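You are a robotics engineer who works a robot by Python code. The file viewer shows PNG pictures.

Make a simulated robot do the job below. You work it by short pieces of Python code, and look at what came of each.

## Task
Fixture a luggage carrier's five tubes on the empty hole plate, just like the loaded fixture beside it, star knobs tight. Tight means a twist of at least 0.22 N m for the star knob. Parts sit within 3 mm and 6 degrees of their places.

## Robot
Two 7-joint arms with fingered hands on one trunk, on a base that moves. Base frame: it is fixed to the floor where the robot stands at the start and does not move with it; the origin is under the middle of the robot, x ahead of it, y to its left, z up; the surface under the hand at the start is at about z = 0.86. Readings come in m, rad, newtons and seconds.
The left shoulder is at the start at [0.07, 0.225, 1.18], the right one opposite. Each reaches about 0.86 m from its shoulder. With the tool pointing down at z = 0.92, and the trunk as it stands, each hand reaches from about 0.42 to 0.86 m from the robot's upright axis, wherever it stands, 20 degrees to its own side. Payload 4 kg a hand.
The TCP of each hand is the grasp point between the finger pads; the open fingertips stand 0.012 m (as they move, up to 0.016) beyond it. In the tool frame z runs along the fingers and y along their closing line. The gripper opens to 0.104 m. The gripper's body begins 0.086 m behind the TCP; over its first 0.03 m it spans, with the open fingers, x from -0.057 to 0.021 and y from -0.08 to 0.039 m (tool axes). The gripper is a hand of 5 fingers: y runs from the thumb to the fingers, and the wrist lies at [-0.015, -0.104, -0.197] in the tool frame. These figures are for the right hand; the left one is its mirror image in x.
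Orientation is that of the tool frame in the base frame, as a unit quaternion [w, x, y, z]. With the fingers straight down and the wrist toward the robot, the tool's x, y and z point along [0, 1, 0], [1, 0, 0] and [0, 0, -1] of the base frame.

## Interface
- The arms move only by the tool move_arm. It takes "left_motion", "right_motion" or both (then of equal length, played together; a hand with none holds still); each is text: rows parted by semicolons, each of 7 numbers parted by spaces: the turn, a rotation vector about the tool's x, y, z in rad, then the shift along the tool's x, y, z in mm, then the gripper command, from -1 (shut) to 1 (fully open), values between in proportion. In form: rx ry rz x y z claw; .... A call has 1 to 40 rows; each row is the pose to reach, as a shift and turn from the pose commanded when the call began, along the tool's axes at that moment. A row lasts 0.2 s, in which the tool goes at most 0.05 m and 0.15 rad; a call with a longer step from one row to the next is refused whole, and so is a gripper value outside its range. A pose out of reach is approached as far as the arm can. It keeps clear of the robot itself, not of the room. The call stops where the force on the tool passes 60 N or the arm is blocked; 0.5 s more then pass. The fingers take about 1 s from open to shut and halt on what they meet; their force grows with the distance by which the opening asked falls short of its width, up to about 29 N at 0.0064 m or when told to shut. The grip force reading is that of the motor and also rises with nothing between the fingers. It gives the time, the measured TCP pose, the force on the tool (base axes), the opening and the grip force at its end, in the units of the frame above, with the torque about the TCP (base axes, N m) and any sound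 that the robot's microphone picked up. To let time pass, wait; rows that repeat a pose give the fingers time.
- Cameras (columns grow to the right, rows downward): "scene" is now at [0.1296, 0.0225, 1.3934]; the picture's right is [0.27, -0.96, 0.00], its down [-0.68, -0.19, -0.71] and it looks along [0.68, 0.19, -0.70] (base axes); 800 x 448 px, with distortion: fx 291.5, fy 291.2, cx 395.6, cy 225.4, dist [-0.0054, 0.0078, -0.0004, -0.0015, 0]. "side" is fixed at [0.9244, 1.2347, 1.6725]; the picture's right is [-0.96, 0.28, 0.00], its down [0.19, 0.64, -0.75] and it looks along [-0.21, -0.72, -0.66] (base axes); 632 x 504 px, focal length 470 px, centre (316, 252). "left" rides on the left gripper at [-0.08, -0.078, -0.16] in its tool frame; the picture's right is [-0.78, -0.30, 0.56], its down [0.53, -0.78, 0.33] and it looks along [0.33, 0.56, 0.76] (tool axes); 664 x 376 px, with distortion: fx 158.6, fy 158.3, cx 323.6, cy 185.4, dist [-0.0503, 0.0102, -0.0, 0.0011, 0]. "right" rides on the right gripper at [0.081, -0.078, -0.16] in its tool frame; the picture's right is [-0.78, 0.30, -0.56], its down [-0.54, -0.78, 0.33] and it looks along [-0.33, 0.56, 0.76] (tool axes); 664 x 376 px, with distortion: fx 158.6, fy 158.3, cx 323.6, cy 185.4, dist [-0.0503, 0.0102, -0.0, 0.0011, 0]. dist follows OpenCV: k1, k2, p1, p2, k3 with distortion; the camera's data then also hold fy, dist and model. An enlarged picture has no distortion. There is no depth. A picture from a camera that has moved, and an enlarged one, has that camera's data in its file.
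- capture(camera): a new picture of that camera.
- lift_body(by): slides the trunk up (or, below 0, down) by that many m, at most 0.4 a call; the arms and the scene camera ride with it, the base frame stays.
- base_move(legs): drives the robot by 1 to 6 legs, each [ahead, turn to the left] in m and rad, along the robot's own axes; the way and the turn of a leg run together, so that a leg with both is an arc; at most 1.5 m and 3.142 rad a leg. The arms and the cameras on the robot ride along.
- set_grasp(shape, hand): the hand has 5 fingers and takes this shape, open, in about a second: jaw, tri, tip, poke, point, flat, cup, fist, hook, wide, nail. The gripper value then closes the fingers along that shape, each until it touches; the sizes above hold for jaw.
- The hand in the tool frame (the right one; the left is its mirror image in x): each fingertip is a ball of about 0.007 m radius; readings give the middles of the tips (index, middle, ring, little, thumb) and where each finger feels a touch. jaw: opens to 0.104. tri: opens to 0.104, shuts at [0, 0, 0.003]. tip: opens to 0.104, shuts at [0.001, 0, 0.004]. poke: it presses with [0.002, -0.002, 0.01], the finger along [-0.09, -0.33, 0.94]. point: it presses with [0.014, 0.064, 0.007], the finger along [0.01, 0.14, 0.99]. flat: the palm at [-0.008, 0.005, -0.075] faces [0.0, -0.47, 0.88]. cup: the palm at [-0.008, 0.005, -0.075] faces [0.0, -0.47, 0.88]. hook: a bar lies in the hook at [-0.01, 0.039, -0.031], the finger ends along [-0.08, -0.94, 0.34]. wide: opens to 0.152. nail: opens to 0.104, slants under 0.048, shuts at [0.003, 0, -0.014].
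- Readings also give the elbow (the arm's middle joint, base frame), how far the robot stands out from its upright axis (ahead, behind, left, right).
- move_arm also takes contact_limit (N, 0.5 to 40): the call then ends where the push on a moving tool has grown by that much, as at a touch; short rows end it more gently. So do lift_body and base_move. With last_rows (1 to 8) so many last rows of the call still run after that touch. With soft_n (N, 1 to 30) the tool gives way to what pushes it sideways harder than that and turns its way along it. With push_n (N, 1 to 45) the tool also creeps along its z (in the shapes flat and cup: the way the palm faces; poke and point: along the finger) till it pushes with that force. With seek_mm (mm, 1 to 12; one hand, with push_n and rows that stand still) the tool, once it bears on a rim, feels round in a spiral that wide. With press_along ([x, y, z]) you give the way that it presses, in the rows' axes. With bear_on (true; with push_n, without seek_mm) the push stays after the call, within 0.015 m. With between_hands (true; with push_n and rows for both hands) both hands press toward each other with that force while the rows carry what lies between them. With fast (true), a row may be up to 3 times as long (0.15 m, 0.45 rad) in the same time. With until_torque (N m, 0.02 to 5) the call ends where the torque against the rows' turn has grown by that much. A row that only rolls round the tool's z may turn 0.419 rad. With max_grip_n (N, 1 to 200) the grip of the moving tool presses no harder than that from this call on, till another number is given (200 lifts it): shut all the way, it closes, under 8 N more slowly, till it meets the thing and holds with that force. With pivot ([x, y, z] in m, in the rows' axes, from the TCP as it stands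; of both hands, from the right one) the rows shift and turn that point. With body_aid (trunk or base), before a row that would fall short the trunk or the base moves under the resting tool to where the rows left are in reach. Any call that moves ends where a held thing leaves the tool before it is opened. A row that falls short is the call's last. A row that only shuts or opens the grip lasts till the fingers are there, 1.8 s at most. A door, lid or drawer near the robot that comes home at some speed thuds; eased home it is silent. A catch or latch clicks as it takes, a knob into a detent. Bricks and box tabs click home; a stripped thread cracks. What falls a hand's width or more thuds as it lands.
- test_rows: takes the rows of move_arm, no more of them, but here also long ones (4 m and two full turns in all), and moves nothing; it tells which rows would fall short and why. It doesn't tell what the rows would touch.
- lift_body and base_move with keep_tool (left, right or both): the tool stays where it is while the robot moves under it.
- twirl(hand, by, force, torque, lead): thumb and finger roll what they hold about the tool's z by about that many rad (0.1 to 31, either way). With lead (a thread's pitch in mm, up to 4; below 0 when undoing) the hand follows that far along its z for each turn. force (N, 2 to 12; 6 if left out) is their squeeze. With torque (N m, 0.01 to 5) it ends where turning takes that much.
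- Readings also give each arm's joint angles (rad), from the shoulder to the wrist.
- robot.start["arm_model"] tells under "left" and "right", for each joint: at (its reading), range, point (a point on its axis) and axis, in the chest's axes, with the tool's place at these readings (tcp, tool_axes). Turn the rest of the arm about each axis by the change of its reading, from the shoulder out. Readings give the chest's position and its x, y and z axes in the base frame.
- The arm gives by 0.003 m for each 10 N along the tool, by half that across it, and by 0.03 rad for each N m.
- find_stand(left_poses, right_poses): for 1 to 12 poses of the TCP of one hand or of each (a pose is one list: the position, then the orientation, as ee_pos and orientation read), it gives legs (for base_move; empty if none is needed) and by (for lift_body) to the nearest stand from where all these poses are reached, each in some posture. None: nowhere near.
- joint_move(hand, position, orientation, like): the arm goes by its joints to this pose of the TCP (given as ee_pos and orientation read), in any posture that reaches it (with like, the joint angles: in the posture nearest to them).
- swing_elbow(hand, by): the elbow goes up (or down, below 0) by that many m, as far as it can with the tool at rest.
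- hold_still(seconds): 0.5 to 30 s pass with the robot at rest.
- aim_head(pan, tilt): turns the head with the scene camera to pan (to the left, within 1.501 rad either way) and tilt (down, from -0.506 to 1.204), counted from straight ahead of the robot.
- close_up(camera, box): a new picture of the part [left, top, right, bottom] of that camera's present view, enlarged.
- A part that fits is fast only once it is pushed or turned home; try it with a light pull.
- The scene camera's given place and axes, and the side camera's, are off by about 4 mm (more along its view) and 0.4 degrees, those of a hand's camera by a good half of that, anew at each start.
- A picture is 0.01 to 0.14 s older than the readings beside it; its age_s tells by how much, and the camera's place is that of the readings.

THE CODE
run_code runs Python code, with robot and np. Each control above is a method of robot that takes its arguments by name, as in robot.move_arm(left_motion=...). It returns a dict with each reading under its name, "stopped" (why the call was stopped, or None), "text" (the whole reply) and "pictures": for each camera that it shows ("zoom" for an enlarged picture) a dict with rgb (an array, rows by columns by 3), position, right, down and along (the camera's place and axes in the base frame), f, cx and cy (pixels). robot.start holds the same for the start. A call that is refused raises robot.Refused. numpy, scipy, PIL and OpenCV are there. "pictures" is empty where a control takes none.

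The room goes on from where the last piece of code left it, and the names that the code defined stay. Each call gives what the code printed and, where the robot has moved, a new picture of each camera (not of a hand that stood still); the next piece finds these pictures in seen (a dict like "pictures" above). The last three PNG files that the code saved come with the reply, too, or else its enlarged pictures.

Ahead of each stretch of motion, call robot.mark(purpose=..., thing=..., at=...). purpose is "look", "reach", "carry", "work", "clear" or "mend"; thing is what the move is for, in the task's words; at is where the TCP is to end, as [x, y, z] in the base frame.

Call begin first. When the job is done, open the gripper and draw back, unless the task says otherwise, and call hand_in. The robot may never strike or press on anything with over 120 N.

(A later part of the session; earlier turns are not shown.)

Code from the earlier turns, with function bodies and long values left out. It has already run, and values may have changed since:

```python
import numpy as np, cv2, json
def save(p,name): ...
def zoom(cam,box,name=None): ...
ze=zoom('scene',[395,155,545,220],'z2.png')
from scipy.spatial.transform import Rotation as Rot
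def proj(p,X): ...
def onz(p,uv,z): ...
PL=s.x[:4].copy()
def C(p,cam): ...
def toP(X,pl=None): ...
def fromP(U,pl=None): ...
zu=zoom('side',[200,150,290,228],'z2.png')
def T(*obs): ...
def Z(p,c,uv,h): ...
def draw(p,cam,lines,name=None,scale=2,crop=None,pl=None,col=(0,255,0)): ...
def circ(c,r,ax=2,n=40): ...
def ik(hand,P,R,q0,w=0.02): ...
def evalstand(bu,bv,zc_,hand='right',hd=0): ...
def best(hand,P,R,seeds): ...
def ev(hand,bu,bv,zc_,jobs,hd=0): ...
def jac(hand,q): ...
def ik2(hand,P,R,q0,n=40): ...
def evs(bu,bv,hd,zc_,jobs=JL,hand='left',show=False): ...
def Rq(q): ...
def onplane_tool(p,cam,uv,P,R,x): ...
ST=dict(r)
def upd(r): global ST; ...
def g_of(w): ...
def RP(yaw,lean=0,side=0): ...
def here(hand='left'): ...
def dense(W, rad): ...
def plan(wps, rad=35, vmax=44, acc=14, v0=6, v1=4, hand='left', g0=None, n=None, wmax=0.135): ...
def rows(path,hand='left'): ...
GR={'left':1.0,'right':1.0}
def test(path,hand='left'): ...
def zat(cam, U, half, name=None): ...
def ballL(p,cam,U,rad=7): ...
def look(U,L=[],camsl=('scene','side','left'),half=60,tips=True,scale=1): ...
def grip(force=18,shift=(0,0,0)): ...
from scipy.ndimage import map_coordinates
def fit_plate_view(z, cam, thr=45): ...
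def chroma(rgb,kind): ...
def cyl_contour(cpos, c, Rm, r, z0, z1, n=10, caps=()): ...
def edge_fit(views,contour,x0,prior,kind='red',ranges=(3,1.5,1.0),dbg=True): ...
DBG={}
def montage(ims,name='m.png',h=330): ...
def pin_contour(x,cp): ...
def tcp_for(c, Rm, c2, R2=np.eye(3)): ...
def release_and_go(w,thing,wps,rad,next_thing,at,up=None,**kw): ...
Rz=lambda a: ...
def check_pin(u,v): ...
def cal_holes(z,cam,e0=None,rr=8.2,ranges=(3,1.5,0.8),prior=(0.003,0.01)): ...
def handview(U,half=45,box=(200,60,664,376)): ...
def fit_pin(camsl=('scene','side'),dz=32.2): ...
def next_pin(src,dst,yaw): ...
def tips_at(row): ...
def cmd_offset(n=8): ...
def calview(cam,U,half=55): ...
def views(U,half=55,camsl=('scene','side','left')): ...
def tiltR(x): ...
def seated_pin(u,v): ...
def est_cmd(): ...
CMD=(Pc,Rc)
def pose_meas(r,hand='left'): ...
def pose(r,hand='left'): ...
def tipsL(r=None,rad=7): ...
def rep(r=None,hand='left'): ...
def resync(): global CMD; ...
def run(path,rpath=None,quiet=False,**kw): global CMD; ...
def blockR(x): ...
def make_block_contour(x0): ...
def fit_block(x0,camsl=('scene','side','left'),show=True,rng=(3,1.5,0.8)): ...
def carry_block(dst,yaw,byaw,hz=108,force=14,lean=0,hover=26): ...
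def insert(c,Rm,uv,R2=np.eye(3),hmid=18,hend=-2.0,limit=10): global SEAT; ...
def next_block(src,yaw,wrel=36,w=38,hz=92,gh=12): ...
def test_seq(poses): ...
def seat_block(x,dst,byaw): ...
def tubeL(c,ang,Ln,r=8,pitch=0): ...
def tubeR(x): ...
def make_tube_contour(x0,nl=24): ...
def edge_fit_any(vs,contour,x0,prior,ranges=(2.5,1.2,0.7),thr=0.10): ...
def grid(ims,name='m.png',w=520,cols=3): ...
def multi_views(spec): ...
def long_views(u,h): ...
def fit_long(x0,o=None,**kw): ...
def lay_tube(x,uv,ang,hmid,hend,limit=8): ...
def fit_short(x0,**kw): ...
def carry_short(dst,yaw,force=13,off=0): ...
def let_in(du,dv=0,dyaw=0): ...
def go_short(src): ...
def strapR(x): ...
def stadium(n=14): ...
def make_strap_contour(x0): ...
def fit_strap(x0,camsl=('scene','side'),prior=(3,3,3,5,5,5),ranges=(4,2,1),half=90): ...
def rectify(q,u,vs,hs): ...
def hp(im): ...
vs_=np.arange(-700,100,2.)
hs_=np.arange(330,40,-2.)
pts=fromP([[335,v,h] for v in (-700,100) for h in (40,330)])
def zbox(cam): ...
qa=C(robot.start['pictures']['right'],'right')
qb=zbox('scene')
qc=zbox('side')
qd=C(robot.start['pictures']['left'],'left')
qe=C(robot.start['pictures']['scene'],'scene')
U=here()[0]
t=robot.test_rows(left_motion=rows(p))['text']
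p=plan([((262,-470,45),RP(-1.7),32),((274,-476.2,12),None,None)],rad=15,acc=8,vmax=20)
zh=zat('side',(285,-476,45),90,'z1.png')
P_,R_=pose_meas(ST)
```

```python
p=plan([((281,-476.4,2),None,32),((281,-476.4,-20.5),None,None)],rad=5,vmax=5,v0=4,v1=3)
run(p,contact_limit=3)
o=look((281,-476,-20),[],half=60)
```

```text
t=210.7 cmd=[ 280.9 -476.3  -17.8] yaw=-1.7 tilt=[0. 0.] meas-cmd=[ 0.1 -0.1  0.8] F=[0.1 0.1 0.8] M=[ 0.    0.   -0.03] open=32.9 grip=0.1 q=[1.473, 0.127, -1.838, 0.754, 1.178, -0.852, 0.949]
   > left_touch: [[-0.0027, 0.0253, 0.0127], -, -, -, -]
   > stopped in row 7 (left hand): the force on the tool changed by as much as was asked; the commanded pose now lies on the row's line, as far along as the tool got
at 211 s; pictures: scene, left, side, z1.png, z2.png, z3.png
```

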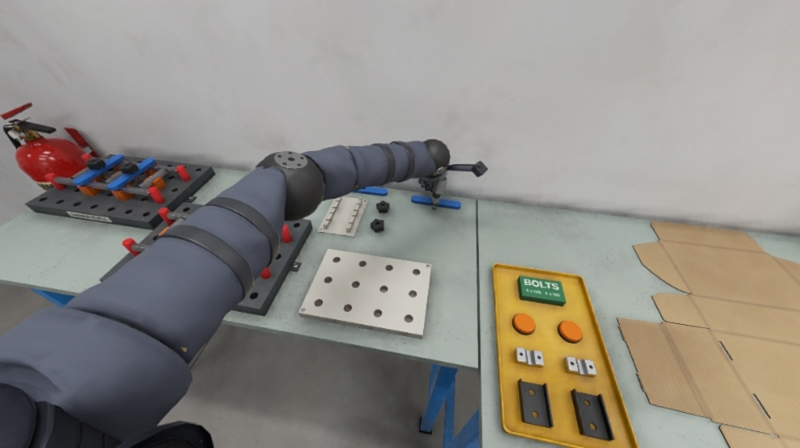

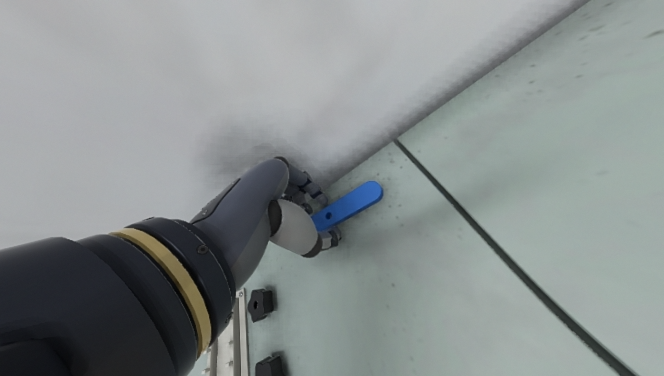

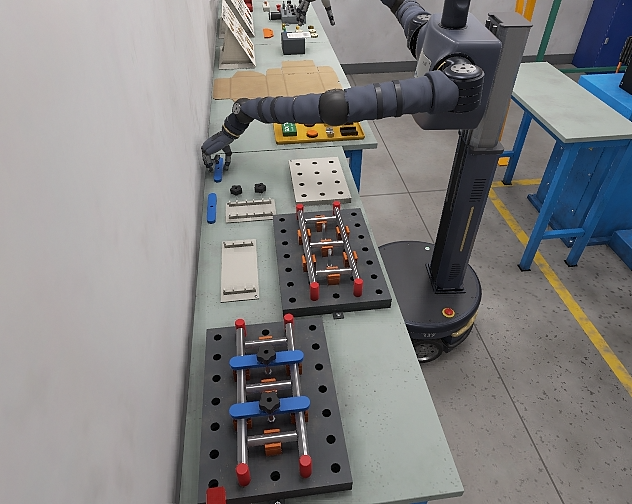

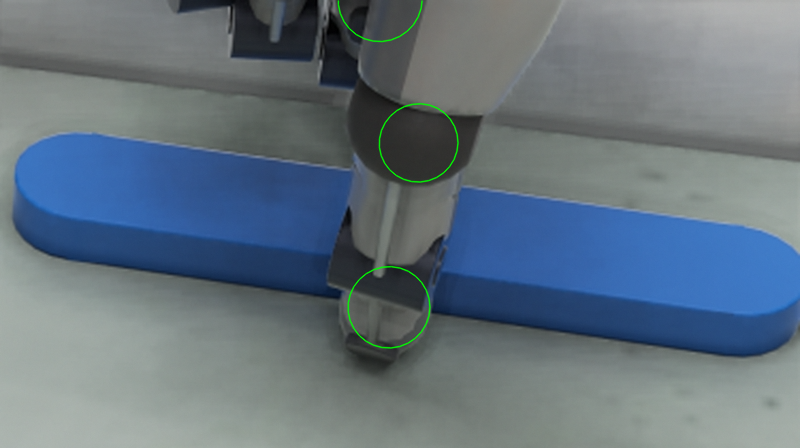

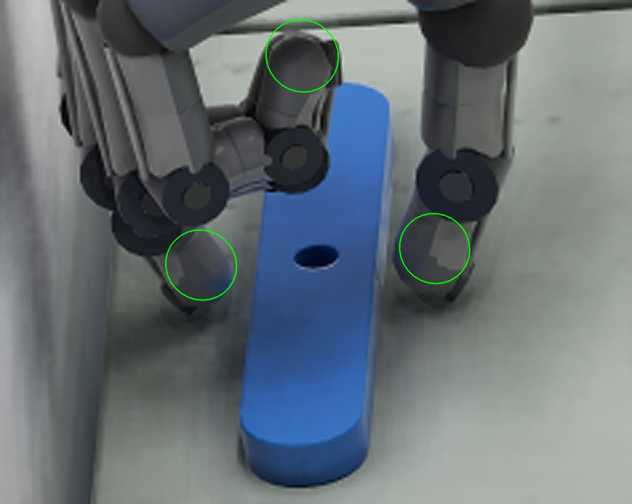

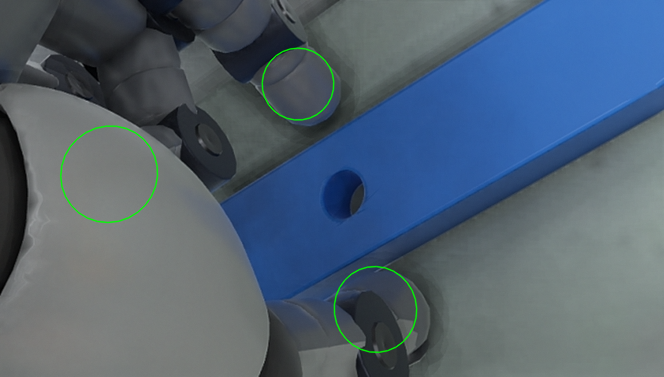

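```python
U=here()[0]
Ui=U+[24,0,-12]
U1,R1=tcp_for(Ui,np.eye(3),Ui,Rot.from_rotvec([0,np.radians(-2),0]).as_matrix())
print(U1,np.degrees(Rot.from_matrix(RP(-1.7).T@R1).as_rotvec()))
P1=fromP(U1)[0]
run([(P1,R1,g_of(28)),(P1,R1,g_of(28)),(P1,R1,-1)],push_n=4,max_grip_n=16)
print(np.array(ST['left_fingertips'])[[0,4]]*1000, tipsL()[[0,4]])
o=look((281,-476,-20),[],half=45,tips=False)
```

```text
[ 280.5121 -476.3066  -18.66  ] [-1.9991  0.0594  0.0065]
t=211.8 cmd=[ 280.3 -475.9  -20. ] yaw=-1.7 tilt=[-1.9  0. ] meas-cmd=[ 0.4 -2.2  1.8] F=[-1.8  0.5  3.2] M=[0.02 0.06 0.01] open=23.9 grip=16.6 q=[1.477, 0.145, -1.855, 0.806, 1.126, -0.834, 1.018]
   > left_touch: [[-0.0006, 0.0118, 0.0032], -, -, -, [-0.0012, -0.014, 0.0023]]
[[ -1.7  16.3   3.1]
 [  0.3 -17.9   2.2]] [[ 297.0322 -480.2768  -20.7496]
 [ 262.8908 -477.3217  -21.0288]]
at 212 s; pictures: scene, left, side, z1.png, z2.png, z3.png
```

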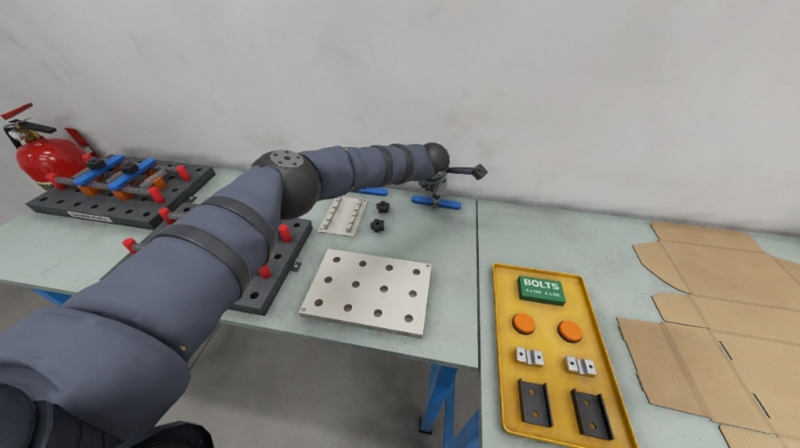

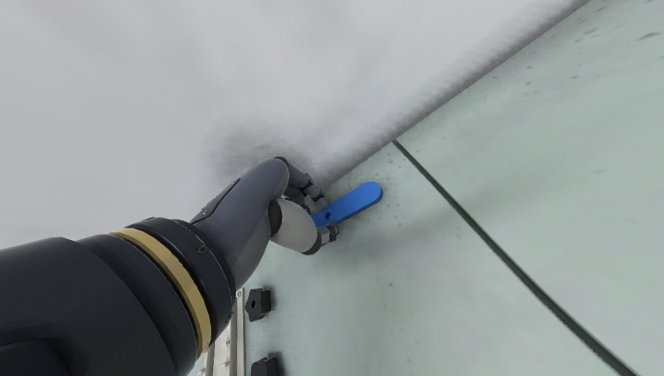

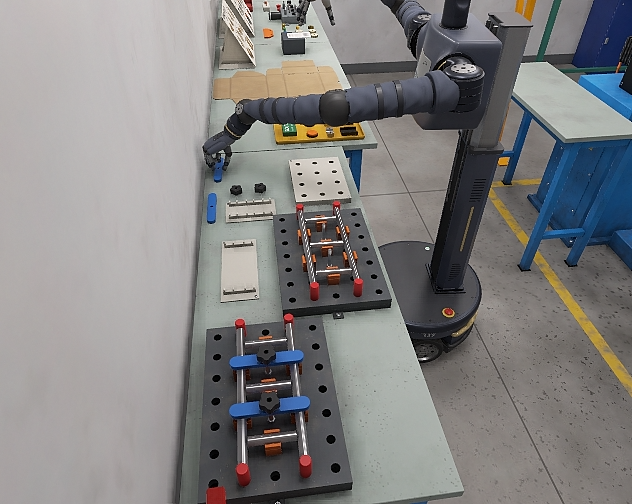

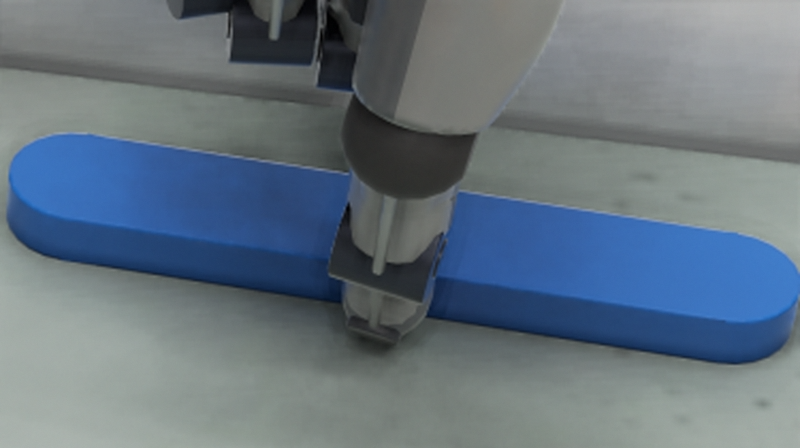

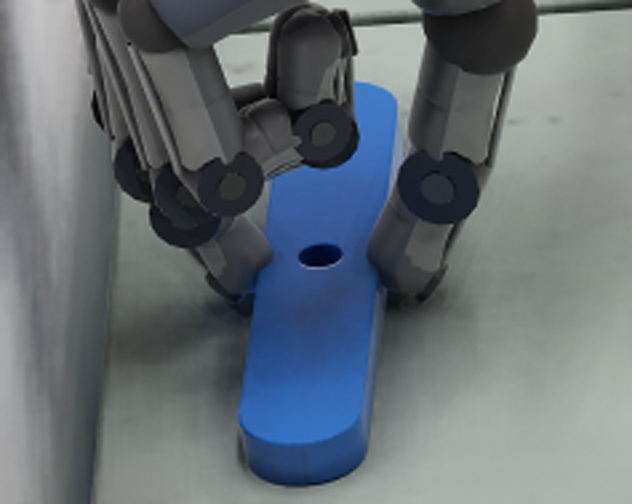

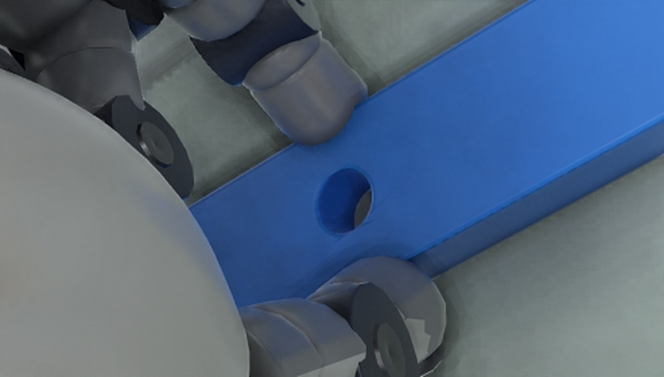

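```python
U=here()[0]
robot.mark(purpose='carry',thing='clamp strap',at=fromP([0,50,46])[0].tolist())
run([(fromP(U+[-0.2*d,0,d])[0],CMD[1],-1) for d in (3,8,14,18)])
U=here()[0]
xs,o=fit_strap([U[0],U[1],U[2]-11,0,0,88.3],ranges=(4,2,1))
```

```text
t=212.9 cmd=[ 276.7 -475.9   -2. ] yaw=-1.7 tilt=[-1.9  0. ] meas-cmd=[ 1.9 -0.2 -0.4] F=[-0.3  0.4 -2.3] M=[0.   0.   0.03] open=22.6 grip=15.9 q=[1.506, 0.171, -1.847, 0.862, 1.121, -0.869, 1.035]
   > left_touch: [[-0.0003, 0.0111, 0.0037], -, -, -, [0.0002, -0.0128, 0.0022]]
strap [ 278.01 -475.29  -15.41    0.2     0.68   89.89] {'scene': (46, 56), 'side': (22, 56)}
at 213 s; pictures: scene, left, side, m.png
```

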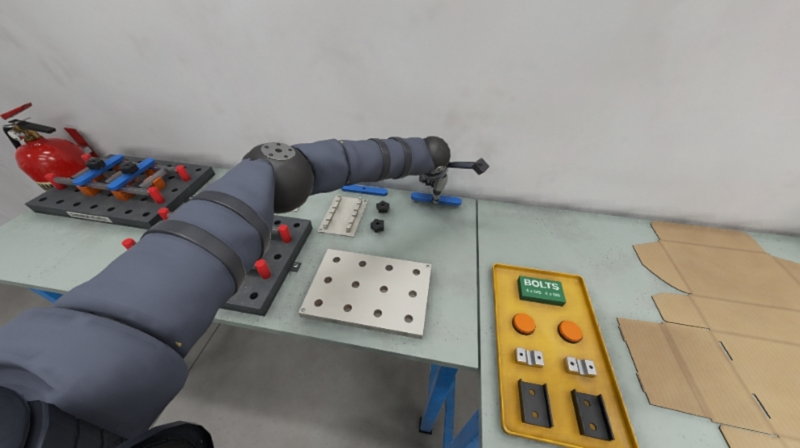

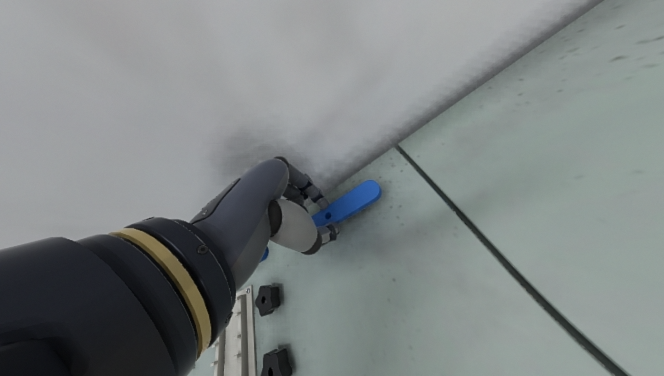

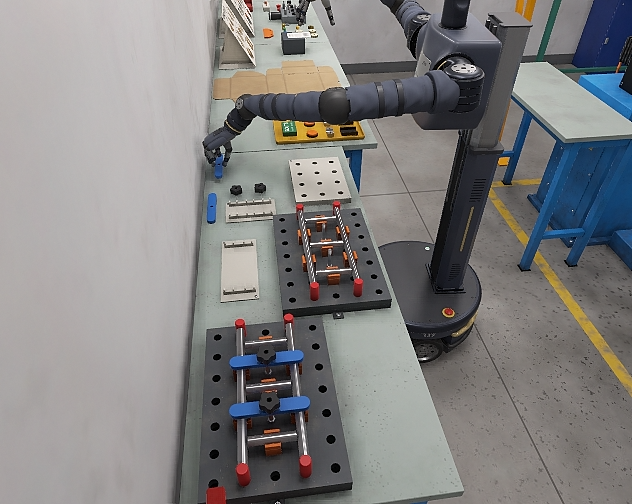

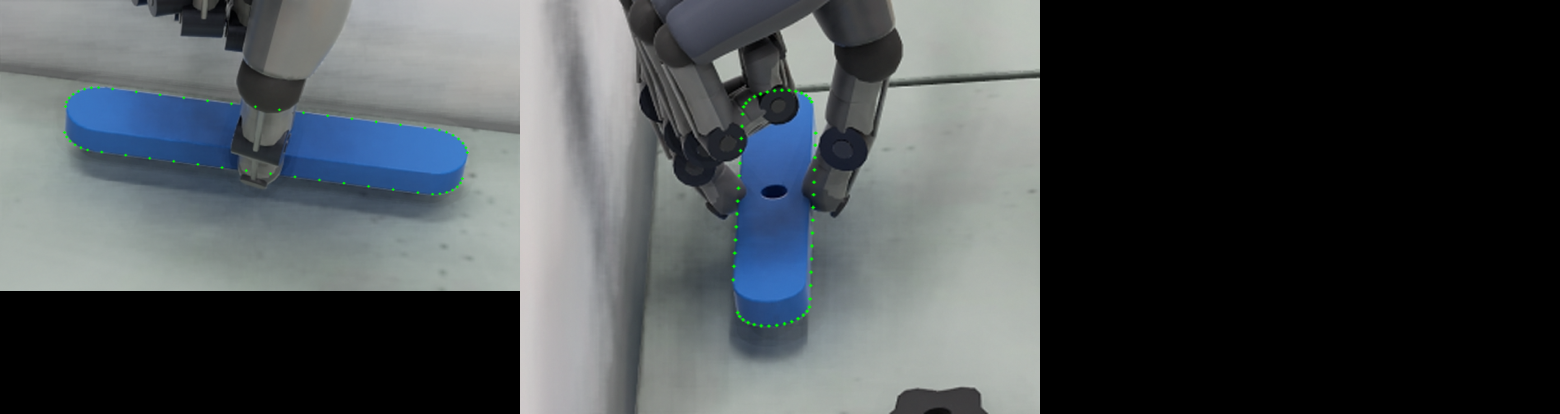

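```python
a=zoom('left',[300,175,400,232])
upd(robot.hold_still(seconds=1.0));rep()
b=zoom('left',[300,175,400,232])
def blue_mask(z): return np.clip((chroma(z['rgb'],'blue')-0.1)/0.15,0,1).astype(np.float32)
w=np.eye(2,3,dtype=np.float32);cc,w=cv2.findTransformECC(blue_mask(a),blue_mask(b),w,cv2.MOTION_EUCLIDEAN);print(cc,w,a['f'])
grid([a['rgb'],b['rgb']],cols=2,w=660)
```

```text
t=213.9 cmd=[ 276.7 -475.9   -2. ] yaw=-1.7 tilt=[-1.9  0. ] meas-cmd=[ 1.8 -0.3 -0.7] F=[ 0.4  0.1 -1.6] M=[-0.03  0.02  0.  ] open=22.5 grip=15.8 q=[1.506, 0.171, -1.847, 0.862, 1.121, -0.867, 1.035]
   > left_touch: [[-0.0012, 0.0121, 0.0023], -, -, -, [0.0003, -0.0118, 0.0022]]
0.999155620704429 [[ 0.9996 -0.0276  5.264 ]
 [ 0.0276  0.9996 -4.5285]] 1030.7
at 214 s; pictures: scene, side, m.png
```

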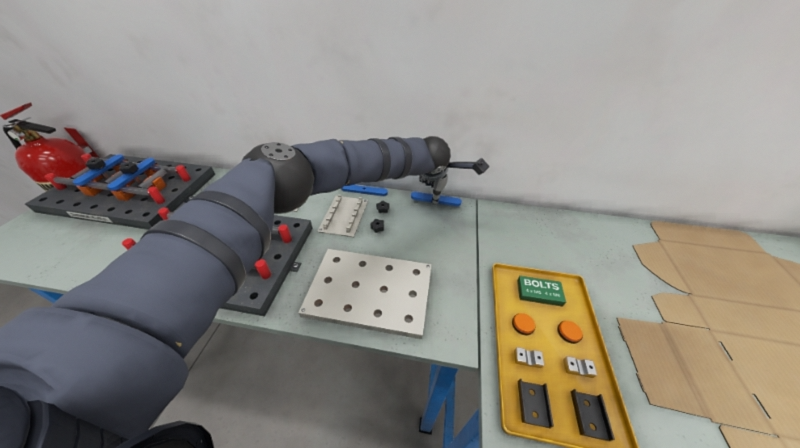

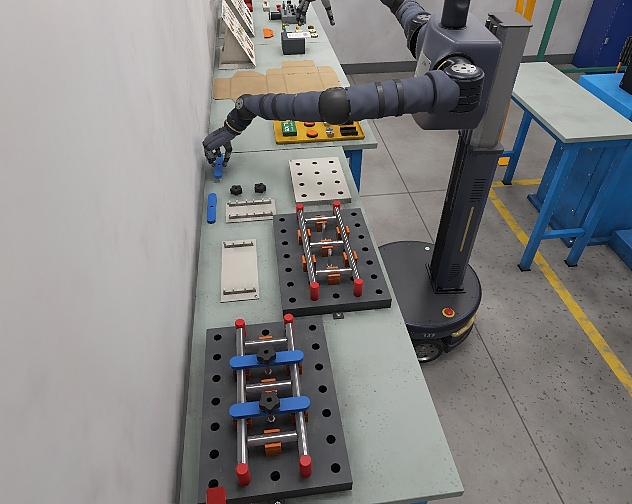

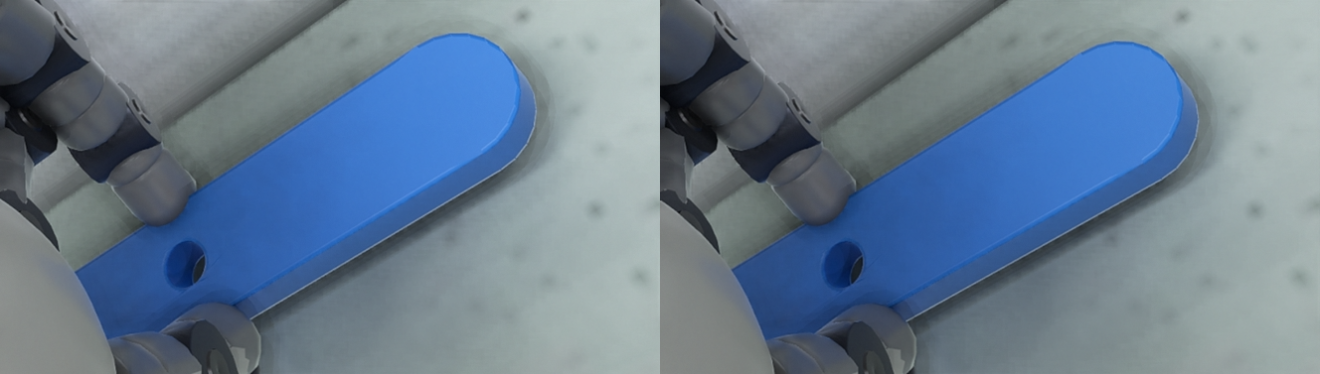

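```python
U=here()[0]
xs,o=fit_strap([U[0]+1,U[1],U[2]-13.4,0,0,89],ranges=(4,2,1))
p=plan([((235,-430,45),None,None),((120,-200,92),RP(-50,1.9),None),((0,50,92),RP(-90,1.9),None),((0,50,75),None,None)],rad=[25,80,14],acc=8,vmax=36,v0=4)
t=robot.test_rows(left_motion=rows(p))['text'];assert t.startswith('every'),t
run(p)
U=here()[0]
xs,o=fit_strap([U[0],U[1],U[2]-13.4,0,0,0],camsl=('scene','side','left'),ranges=(5,3,1.5,1),half=85)
```

```text
strap [ 278.02 -475.08  -15.76    0.6     0.58   88.33] {'scene': (48, 56), 'side': (25, 56)}
t=217.2 cmd=[ 110.9 -179.    91.7] yaw=-52.9 tilt=[-2.3  0. ] meas-cmd=[ 0.7 -0.6  0.6] F=[0.3 0.5 0.1] M=[-0.    0.02 -0.01] open=2.9 grip=0.0 q=[1.639, 1.239, -1.686, 1.557, 1.988, -0.942, -0.653]
   > stopped in row 15 (left hand): the held thing left the tool; the commanded pose is now the measured one
strap [ 110.95 -179.04   78.28    0.      0.      0.  ] {'scene': (0, 56), 'side': (0, 56), 'left': (0, 56)}
at 218 s; pictures: scene, left, side, m.png
```

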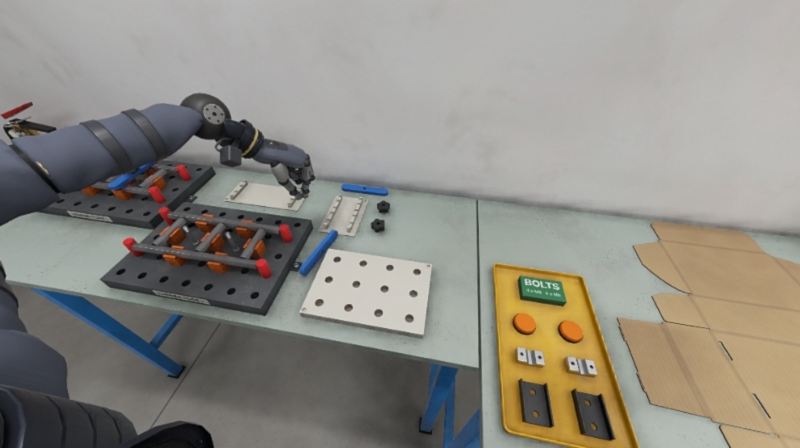

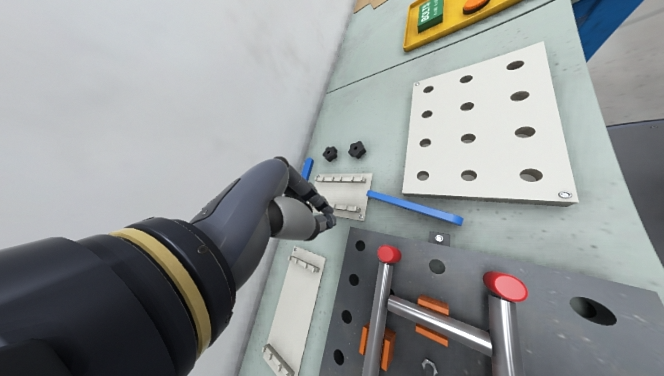

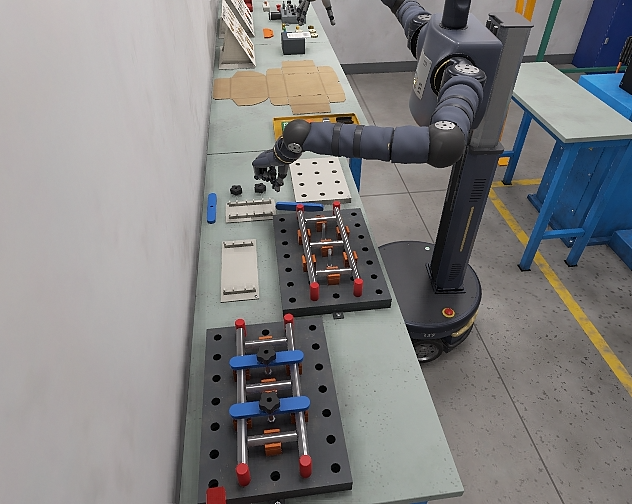

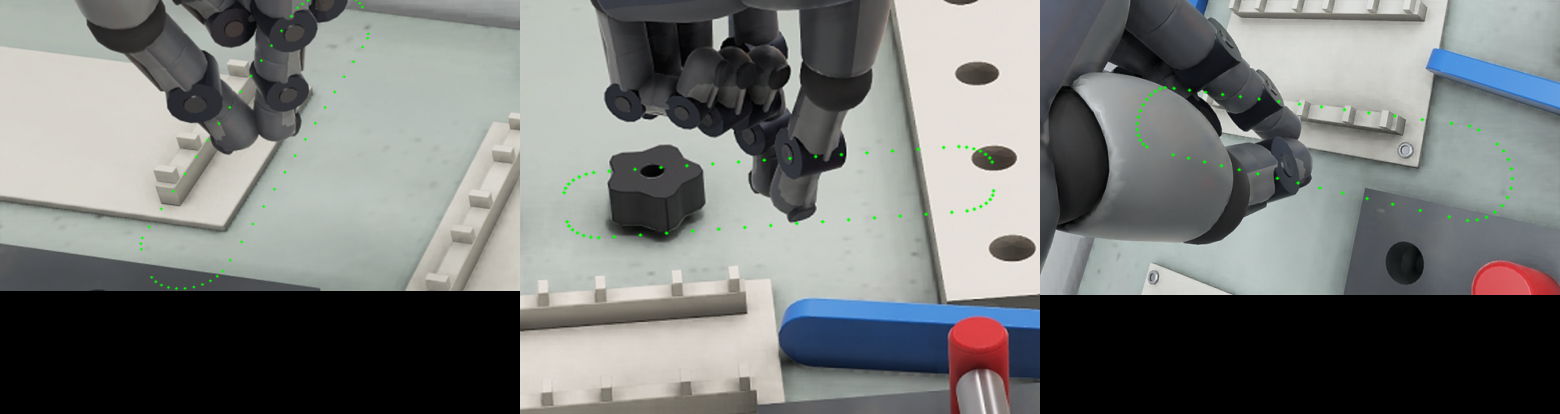

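```python
print(ST['text'][-400:])
o=multi_views([('scene',(40,-230,-18),120),('side',(40,-230,-18),110),('left',(40,-230,-18),130)])
for i,k in enumerate(o):save(o[k],f'z{i+1}.png')
```

```text
trunk travel left (down, up): [-0.679, 0.261]
robot x, y, heading: [0.0969, -0.0102, -0.249]
stands out: [0.622, 0.27, 0.591, 0.622]
chest position: [0.1001, -0.0135, 1.1847]
chest axes: [[0.9693, -0.2458, -0.0017], [0.2458, 0.9693, 0.0021], [0.0012, -0.0025, 1.0]]
head pan, tilt: [0.274, 0.782]
stopped in row 15 (left hand): the held thing left the tool; the commanded pose is now the measured one
at 218 s; pictures: z1.png, z2.png, z3.png
```

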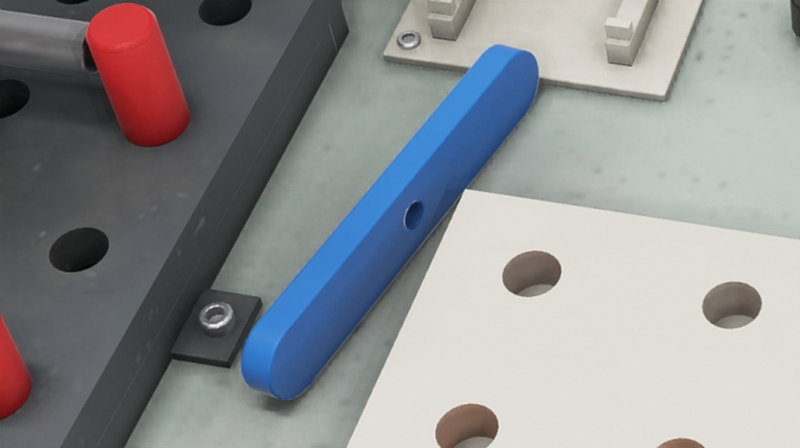

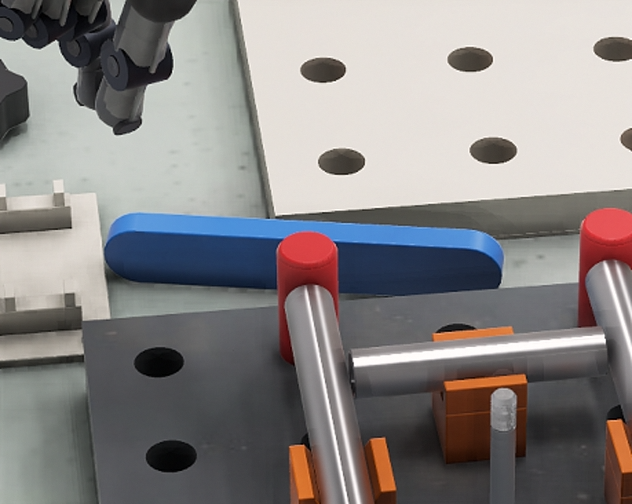

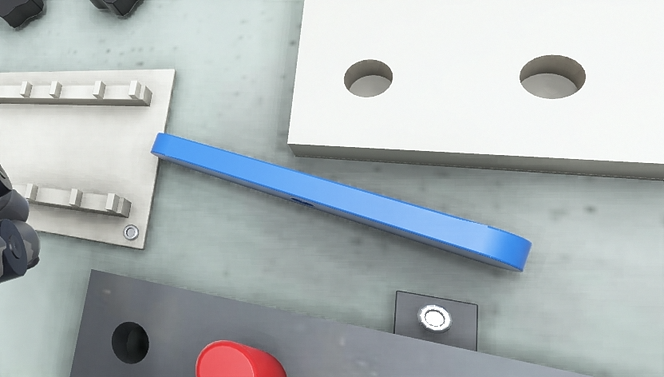

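```python
strapR_flat=strapR
def strapR(x): return Rz(x[5])@Rot.from_rotvec(np.radians([0,x[4],0])).as_matrix()@Rot.from_rotvec(np.radians([90+x[3],0,0])).as_matrix()
k=list(o);hs=toP(onz(o[k[0]],[(413,215)],PL[2]-0.018))[0];print('hole on the tray side',hs)
x0=np.array([hs[0]+2,hs[1]+10,-18,0,0,-12.])
xe,info=edge_fit(o,make_strap_contour(x0),x0,np.array([5,5,1,3,2,8.]),kind='blue',ranges=(8,5,3,1.5,1));print(xe.round(2),info)
cE=xe[:3]+5*strapR(xe)[:,2];print('centre',cE)
strapR=strapR_flat
grid([DBG[c] for c in o])
print('tray corner',toP(onz(o[k[0]],[(465,189)],PL[2]-0.012)),'rack corners',toP(onz(o[k[0]],[(384,55),(667,97)],PL[2]-0.027)),'plate corner',toP(onz(o[k[2]],[(91,270)],PL[2])))
print('rack far corner',Z(zu,'side',[(191,341)],-27))
print('knobs',T((ze,'scene',(342,226)),(zu,'side',(258.5,246))))
zk=calview('scene',np.array([190,-338,-15.]),80);zk2=calview('side',np.array([190,-338,-15.]),70)
L=[circ([224.2,-338,-10.3],r) for r in (4,19)]+[circ([152.9,-339.5,-10.1],r) for r in (4,19)]
draw(zk,None,L,'z1.png',scale=1);draw(zk2,None,L,'z2.png',scale=1);
```

```text
hole on the tray side [  43.5659 -230.9897  -18.    ]
[  44.91 -221.84  -17.86   -5.06    0.44  -13.09] {'scene0': (53, 56), 'side1': (23, 56), 'left2': (3, 56)}
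centre [  43.7892 -226.6893  -17.4157]
tray corner [[  51.5882 -245.4561  -12.    ]] rack corners [[ 113.064  -193.1245  -27.    ]
 [ 112.6433 -289.1493  -27.    ]] plate corner [[ 123.6906 -175.3368    0.    ]]
rack far corner [[ 257.  -289.1  -27. ]]
knobs (array([ 224.2, -338. ,  -10.4]), array([0., 0.]))
at 218 s; pictures: m.png, z1.png, z2.png
```

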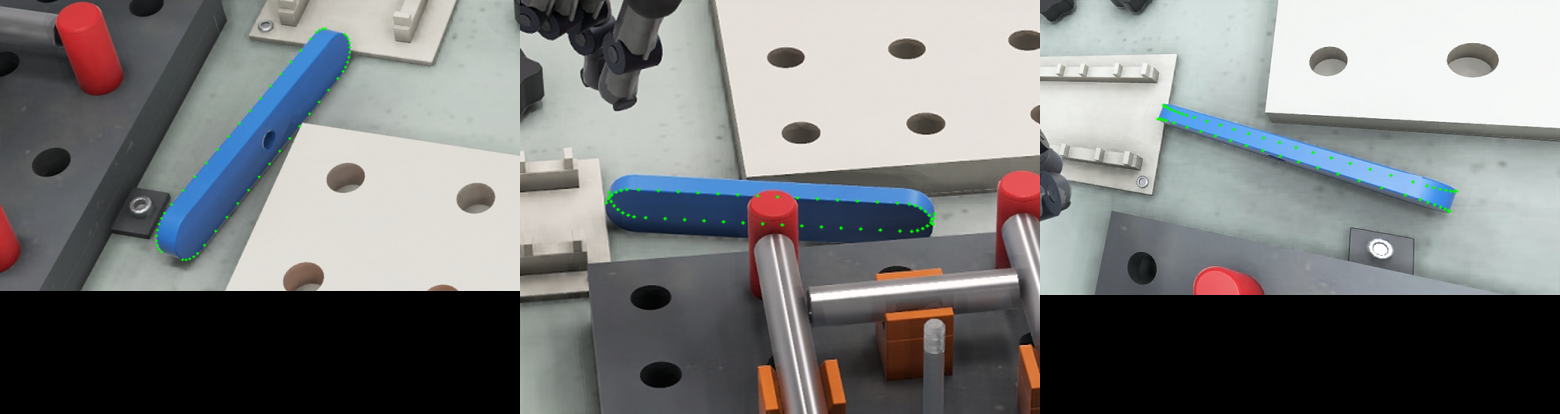

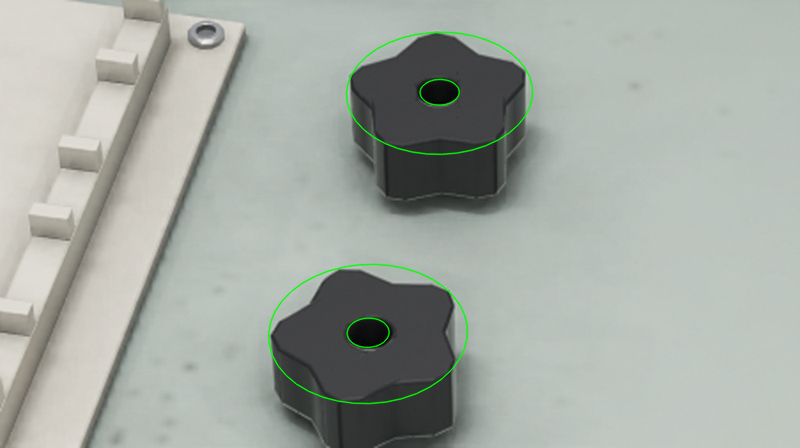

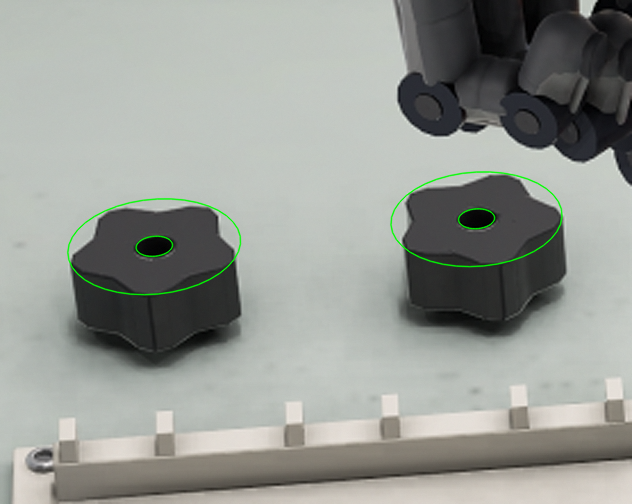

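```python
cE=np.array([44.3,-226.4]);hE=-13.1
gE=cE+23*np.array([np.cos(np.radians(hE)),np.sin(np.radians(hE))]);print(gE)
test_seq([((*gE,60),RP(hE+90)),((*gE,-13.5),RP(hE+90)),((*gE,30),RP(hE+90)),((18,-288,30),RP(90)),((18,-288,4),RP(90)),((18,-335,10),RP(90)),((-5,-305,0),RP(90)),((-5,-305,90),RP(90)),((0,50,90),RP(90)),((0,50,45),RP(90))])
robot.mark(purpose='mend',thing='clamp strap',at=fromP([*gE,-13.5])[0].tolist())
r=upd(robot.set_grasp(shape='tri',hand='left'));GR['left']=1.0;resync()
p=plan([((*gE,55),RP(hE+90),21),((*gE,-13.5),None,None)],rad=12,acc=8,vmax=24)
t=robot.test_rows(left_motion=rows(p))['text'];assert t.startswith('every'),t
run(p)
o=look((*gE,-15),[],half=70)
```

```text
[  66.7014 -231.613 ]
every row is in reach
t=223.6 cmd=[  66.7 -231.6  -13.5] yaw=76.9 tilt=[0. 0.] meas-cmd=[-0.2 -1.   0.6] F=[-0.1 -0.5 -0.3] M=[ 0.    0.   -0.02] open=21.4 grip=0.0 q=[1.522, 0.773, -1.845, 1.766, 1.07, -1.784, 2.466]
at 224 s; pictures: scene, left, side, z1.png, z2.png, z3.png
```

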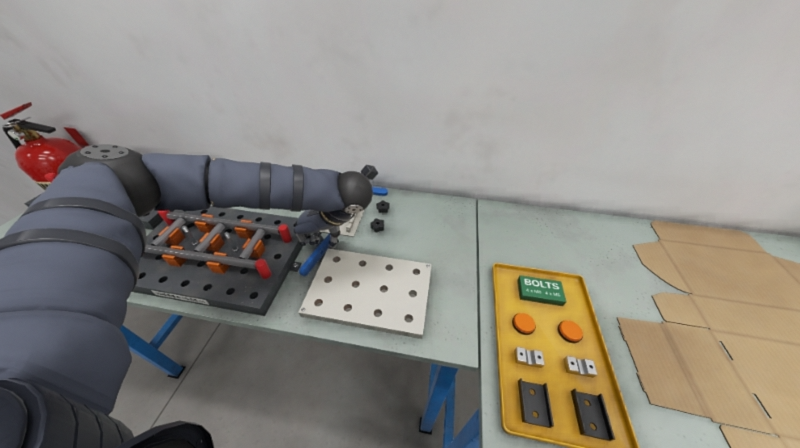

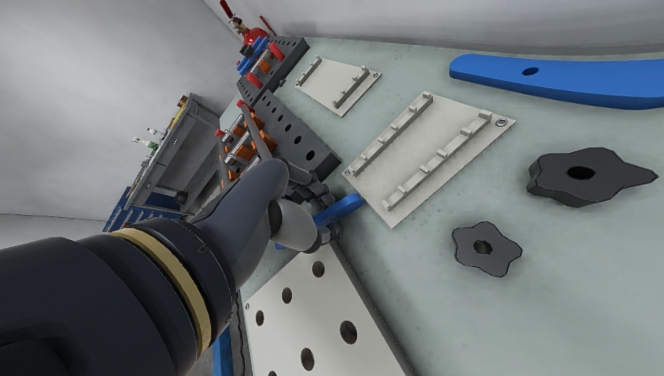

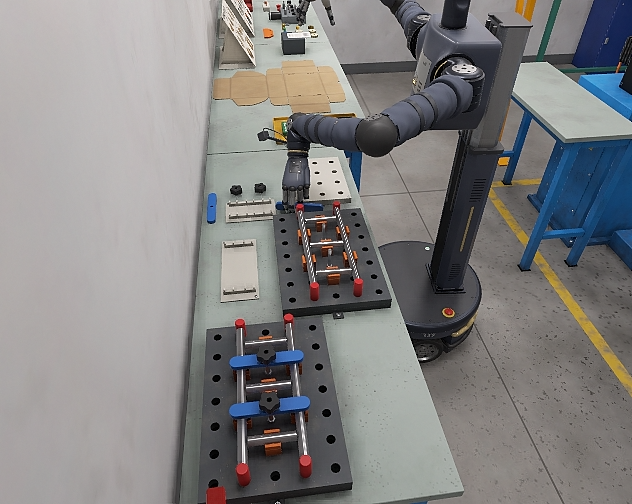

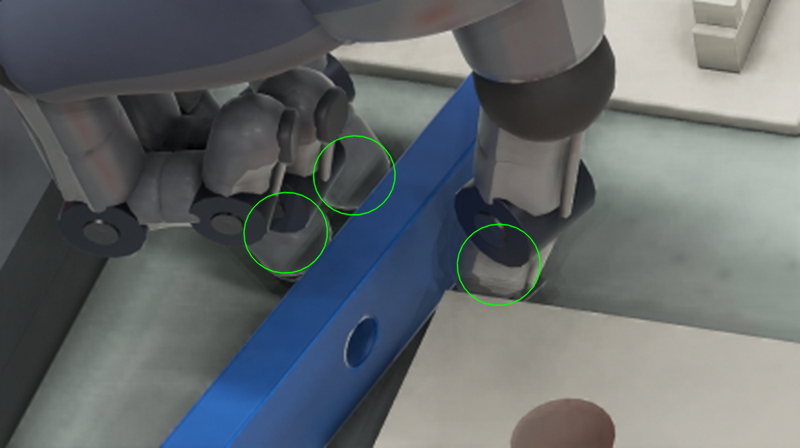

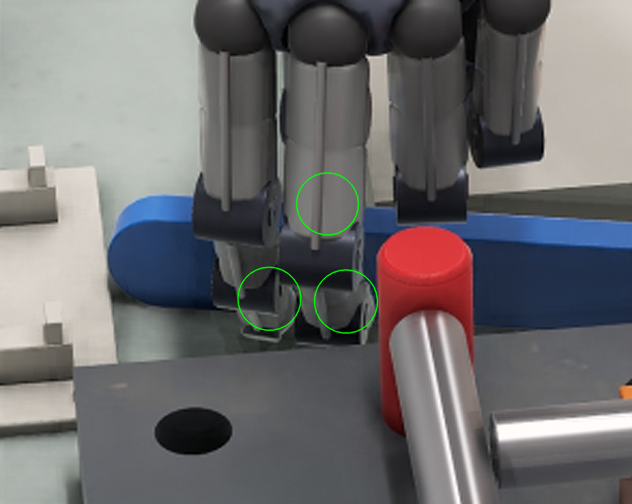

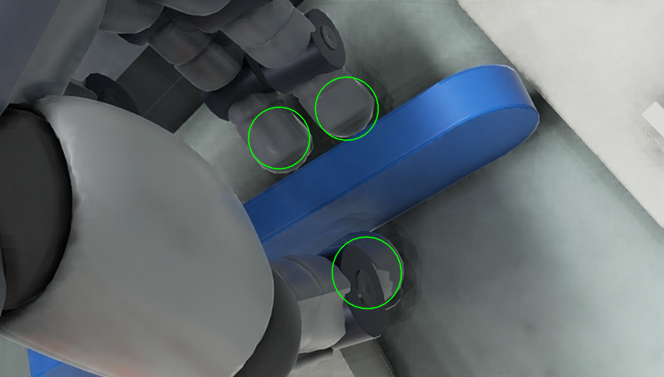

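```python
grip(26)
U=here()[0]
robot.mark(purpose='mend',thing='clamp strap',at=fromP([-7,-290,4.5])[0].tolist())
p=plan([((U[0],U[1],24),None,None),((-7+0,-290,24),RP(90),None),((-7,-290,14),None,None)],rad=[10,8],acc=7,vmax=20,v0=4)
run(p)
o=multi_views([('scene',(-25,-290,10),100),('side',(-25,-290,10),90),('left',(-10,-290,10),80)])
grid([o[k]['rgb'] for k in o])
```

```text
t=224.9 cmd=[  66.7 -231.6  -13.5] yaw=76.9 tilt=[0. 0.] meas-cmd=[-0.2 -0.8  0.5] F=[ 0.4 -0.3  0.4] M=[-0.01 -0.    0.01] open=4.9 grip=25.4 q=[1.522, 0.773, -1.845, 1.765, 1.068, -1.782, 2.466]
   > left_touch: [[-0.0081, 0.0023, 0.0025], [0.0094, 0.0015, 0.0045], -, -, [0.0, -0.0079, 0.0033]]
t=227.1 cmd=[  -7. -290.   14.] yaw=90.0 tilt=[0. 0.] meas-cmd=[ 1.  -0.8  0.4] F=[-0.2 -0.3 -2.3] M=[ 0.02 -0.04  0.01] open=1.0 grip=25.9 q=[1.721, 0.613, -2.026, 1.922, 1.442, -1.82, 2.957]
   > left_touch: [[-0.0094, 0.0014, 0.0039], [0.008, 0.0034, 0.0034], -, -, [-0.0009, -0.0081, 0.0029]]
at 227 s; pictures: scene, left, side, m.png
```

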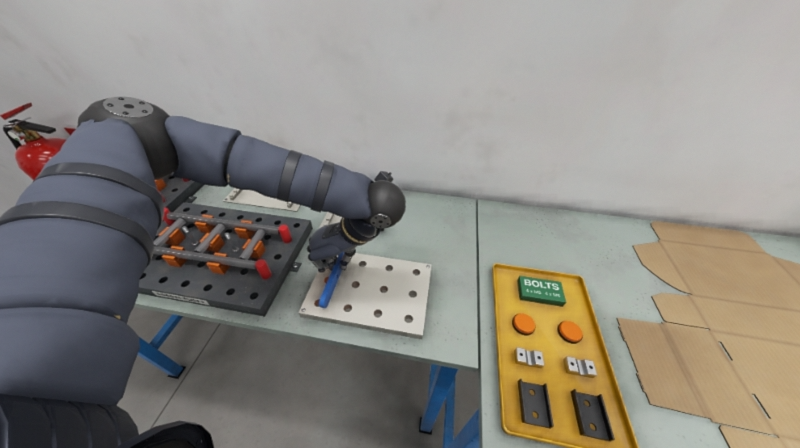

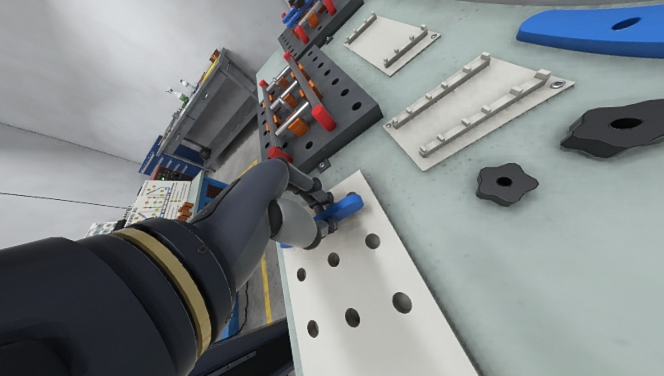

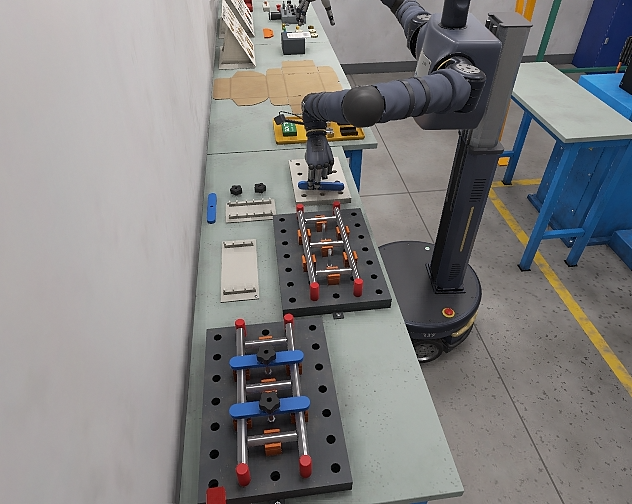

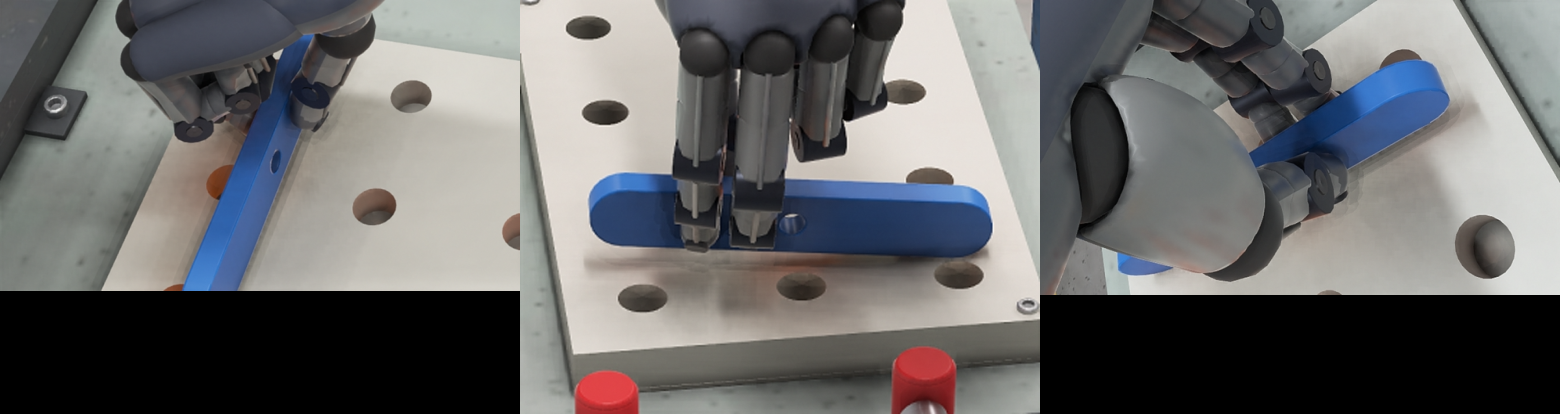

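```python
p=plan([((6,-291,17),RP(86),None),((19,-292,14),RP(82),None),((19,-292,3.5),None,None)],rad=[5,3],vmax=5,v0=4,v1=3)
run(p,contact_limit=7)
o=multi_views([('scene',(-5,-290,0),100),('side',(-5,-290,0),90),('left',(10,-290,0),80)])
grid([o[k]['rgb'] for k in o])
```

```text
t=229.1 cmd=[  19.  -292.     3.5] yaw=82.0 tilt=[0. 0.] meas-cmd=[-1.3 -1.4  1.5] F=[ 0.1 -0.4 -0.1] M=[-0.01 -0.02  0.01] open=1.2 grip=26.0 q=[1.71, 0.6, -2.044, 1.873, 1.342, -1.772, 2.794]
   > left_touch: [[-0.0082, 0.0016, 0.0035], [0.0057, 0.002, 0.0033], -, -, [-0.002, -0.008, 0.0027]]
at 229 s; pictures: scene, left, side, m.png
```

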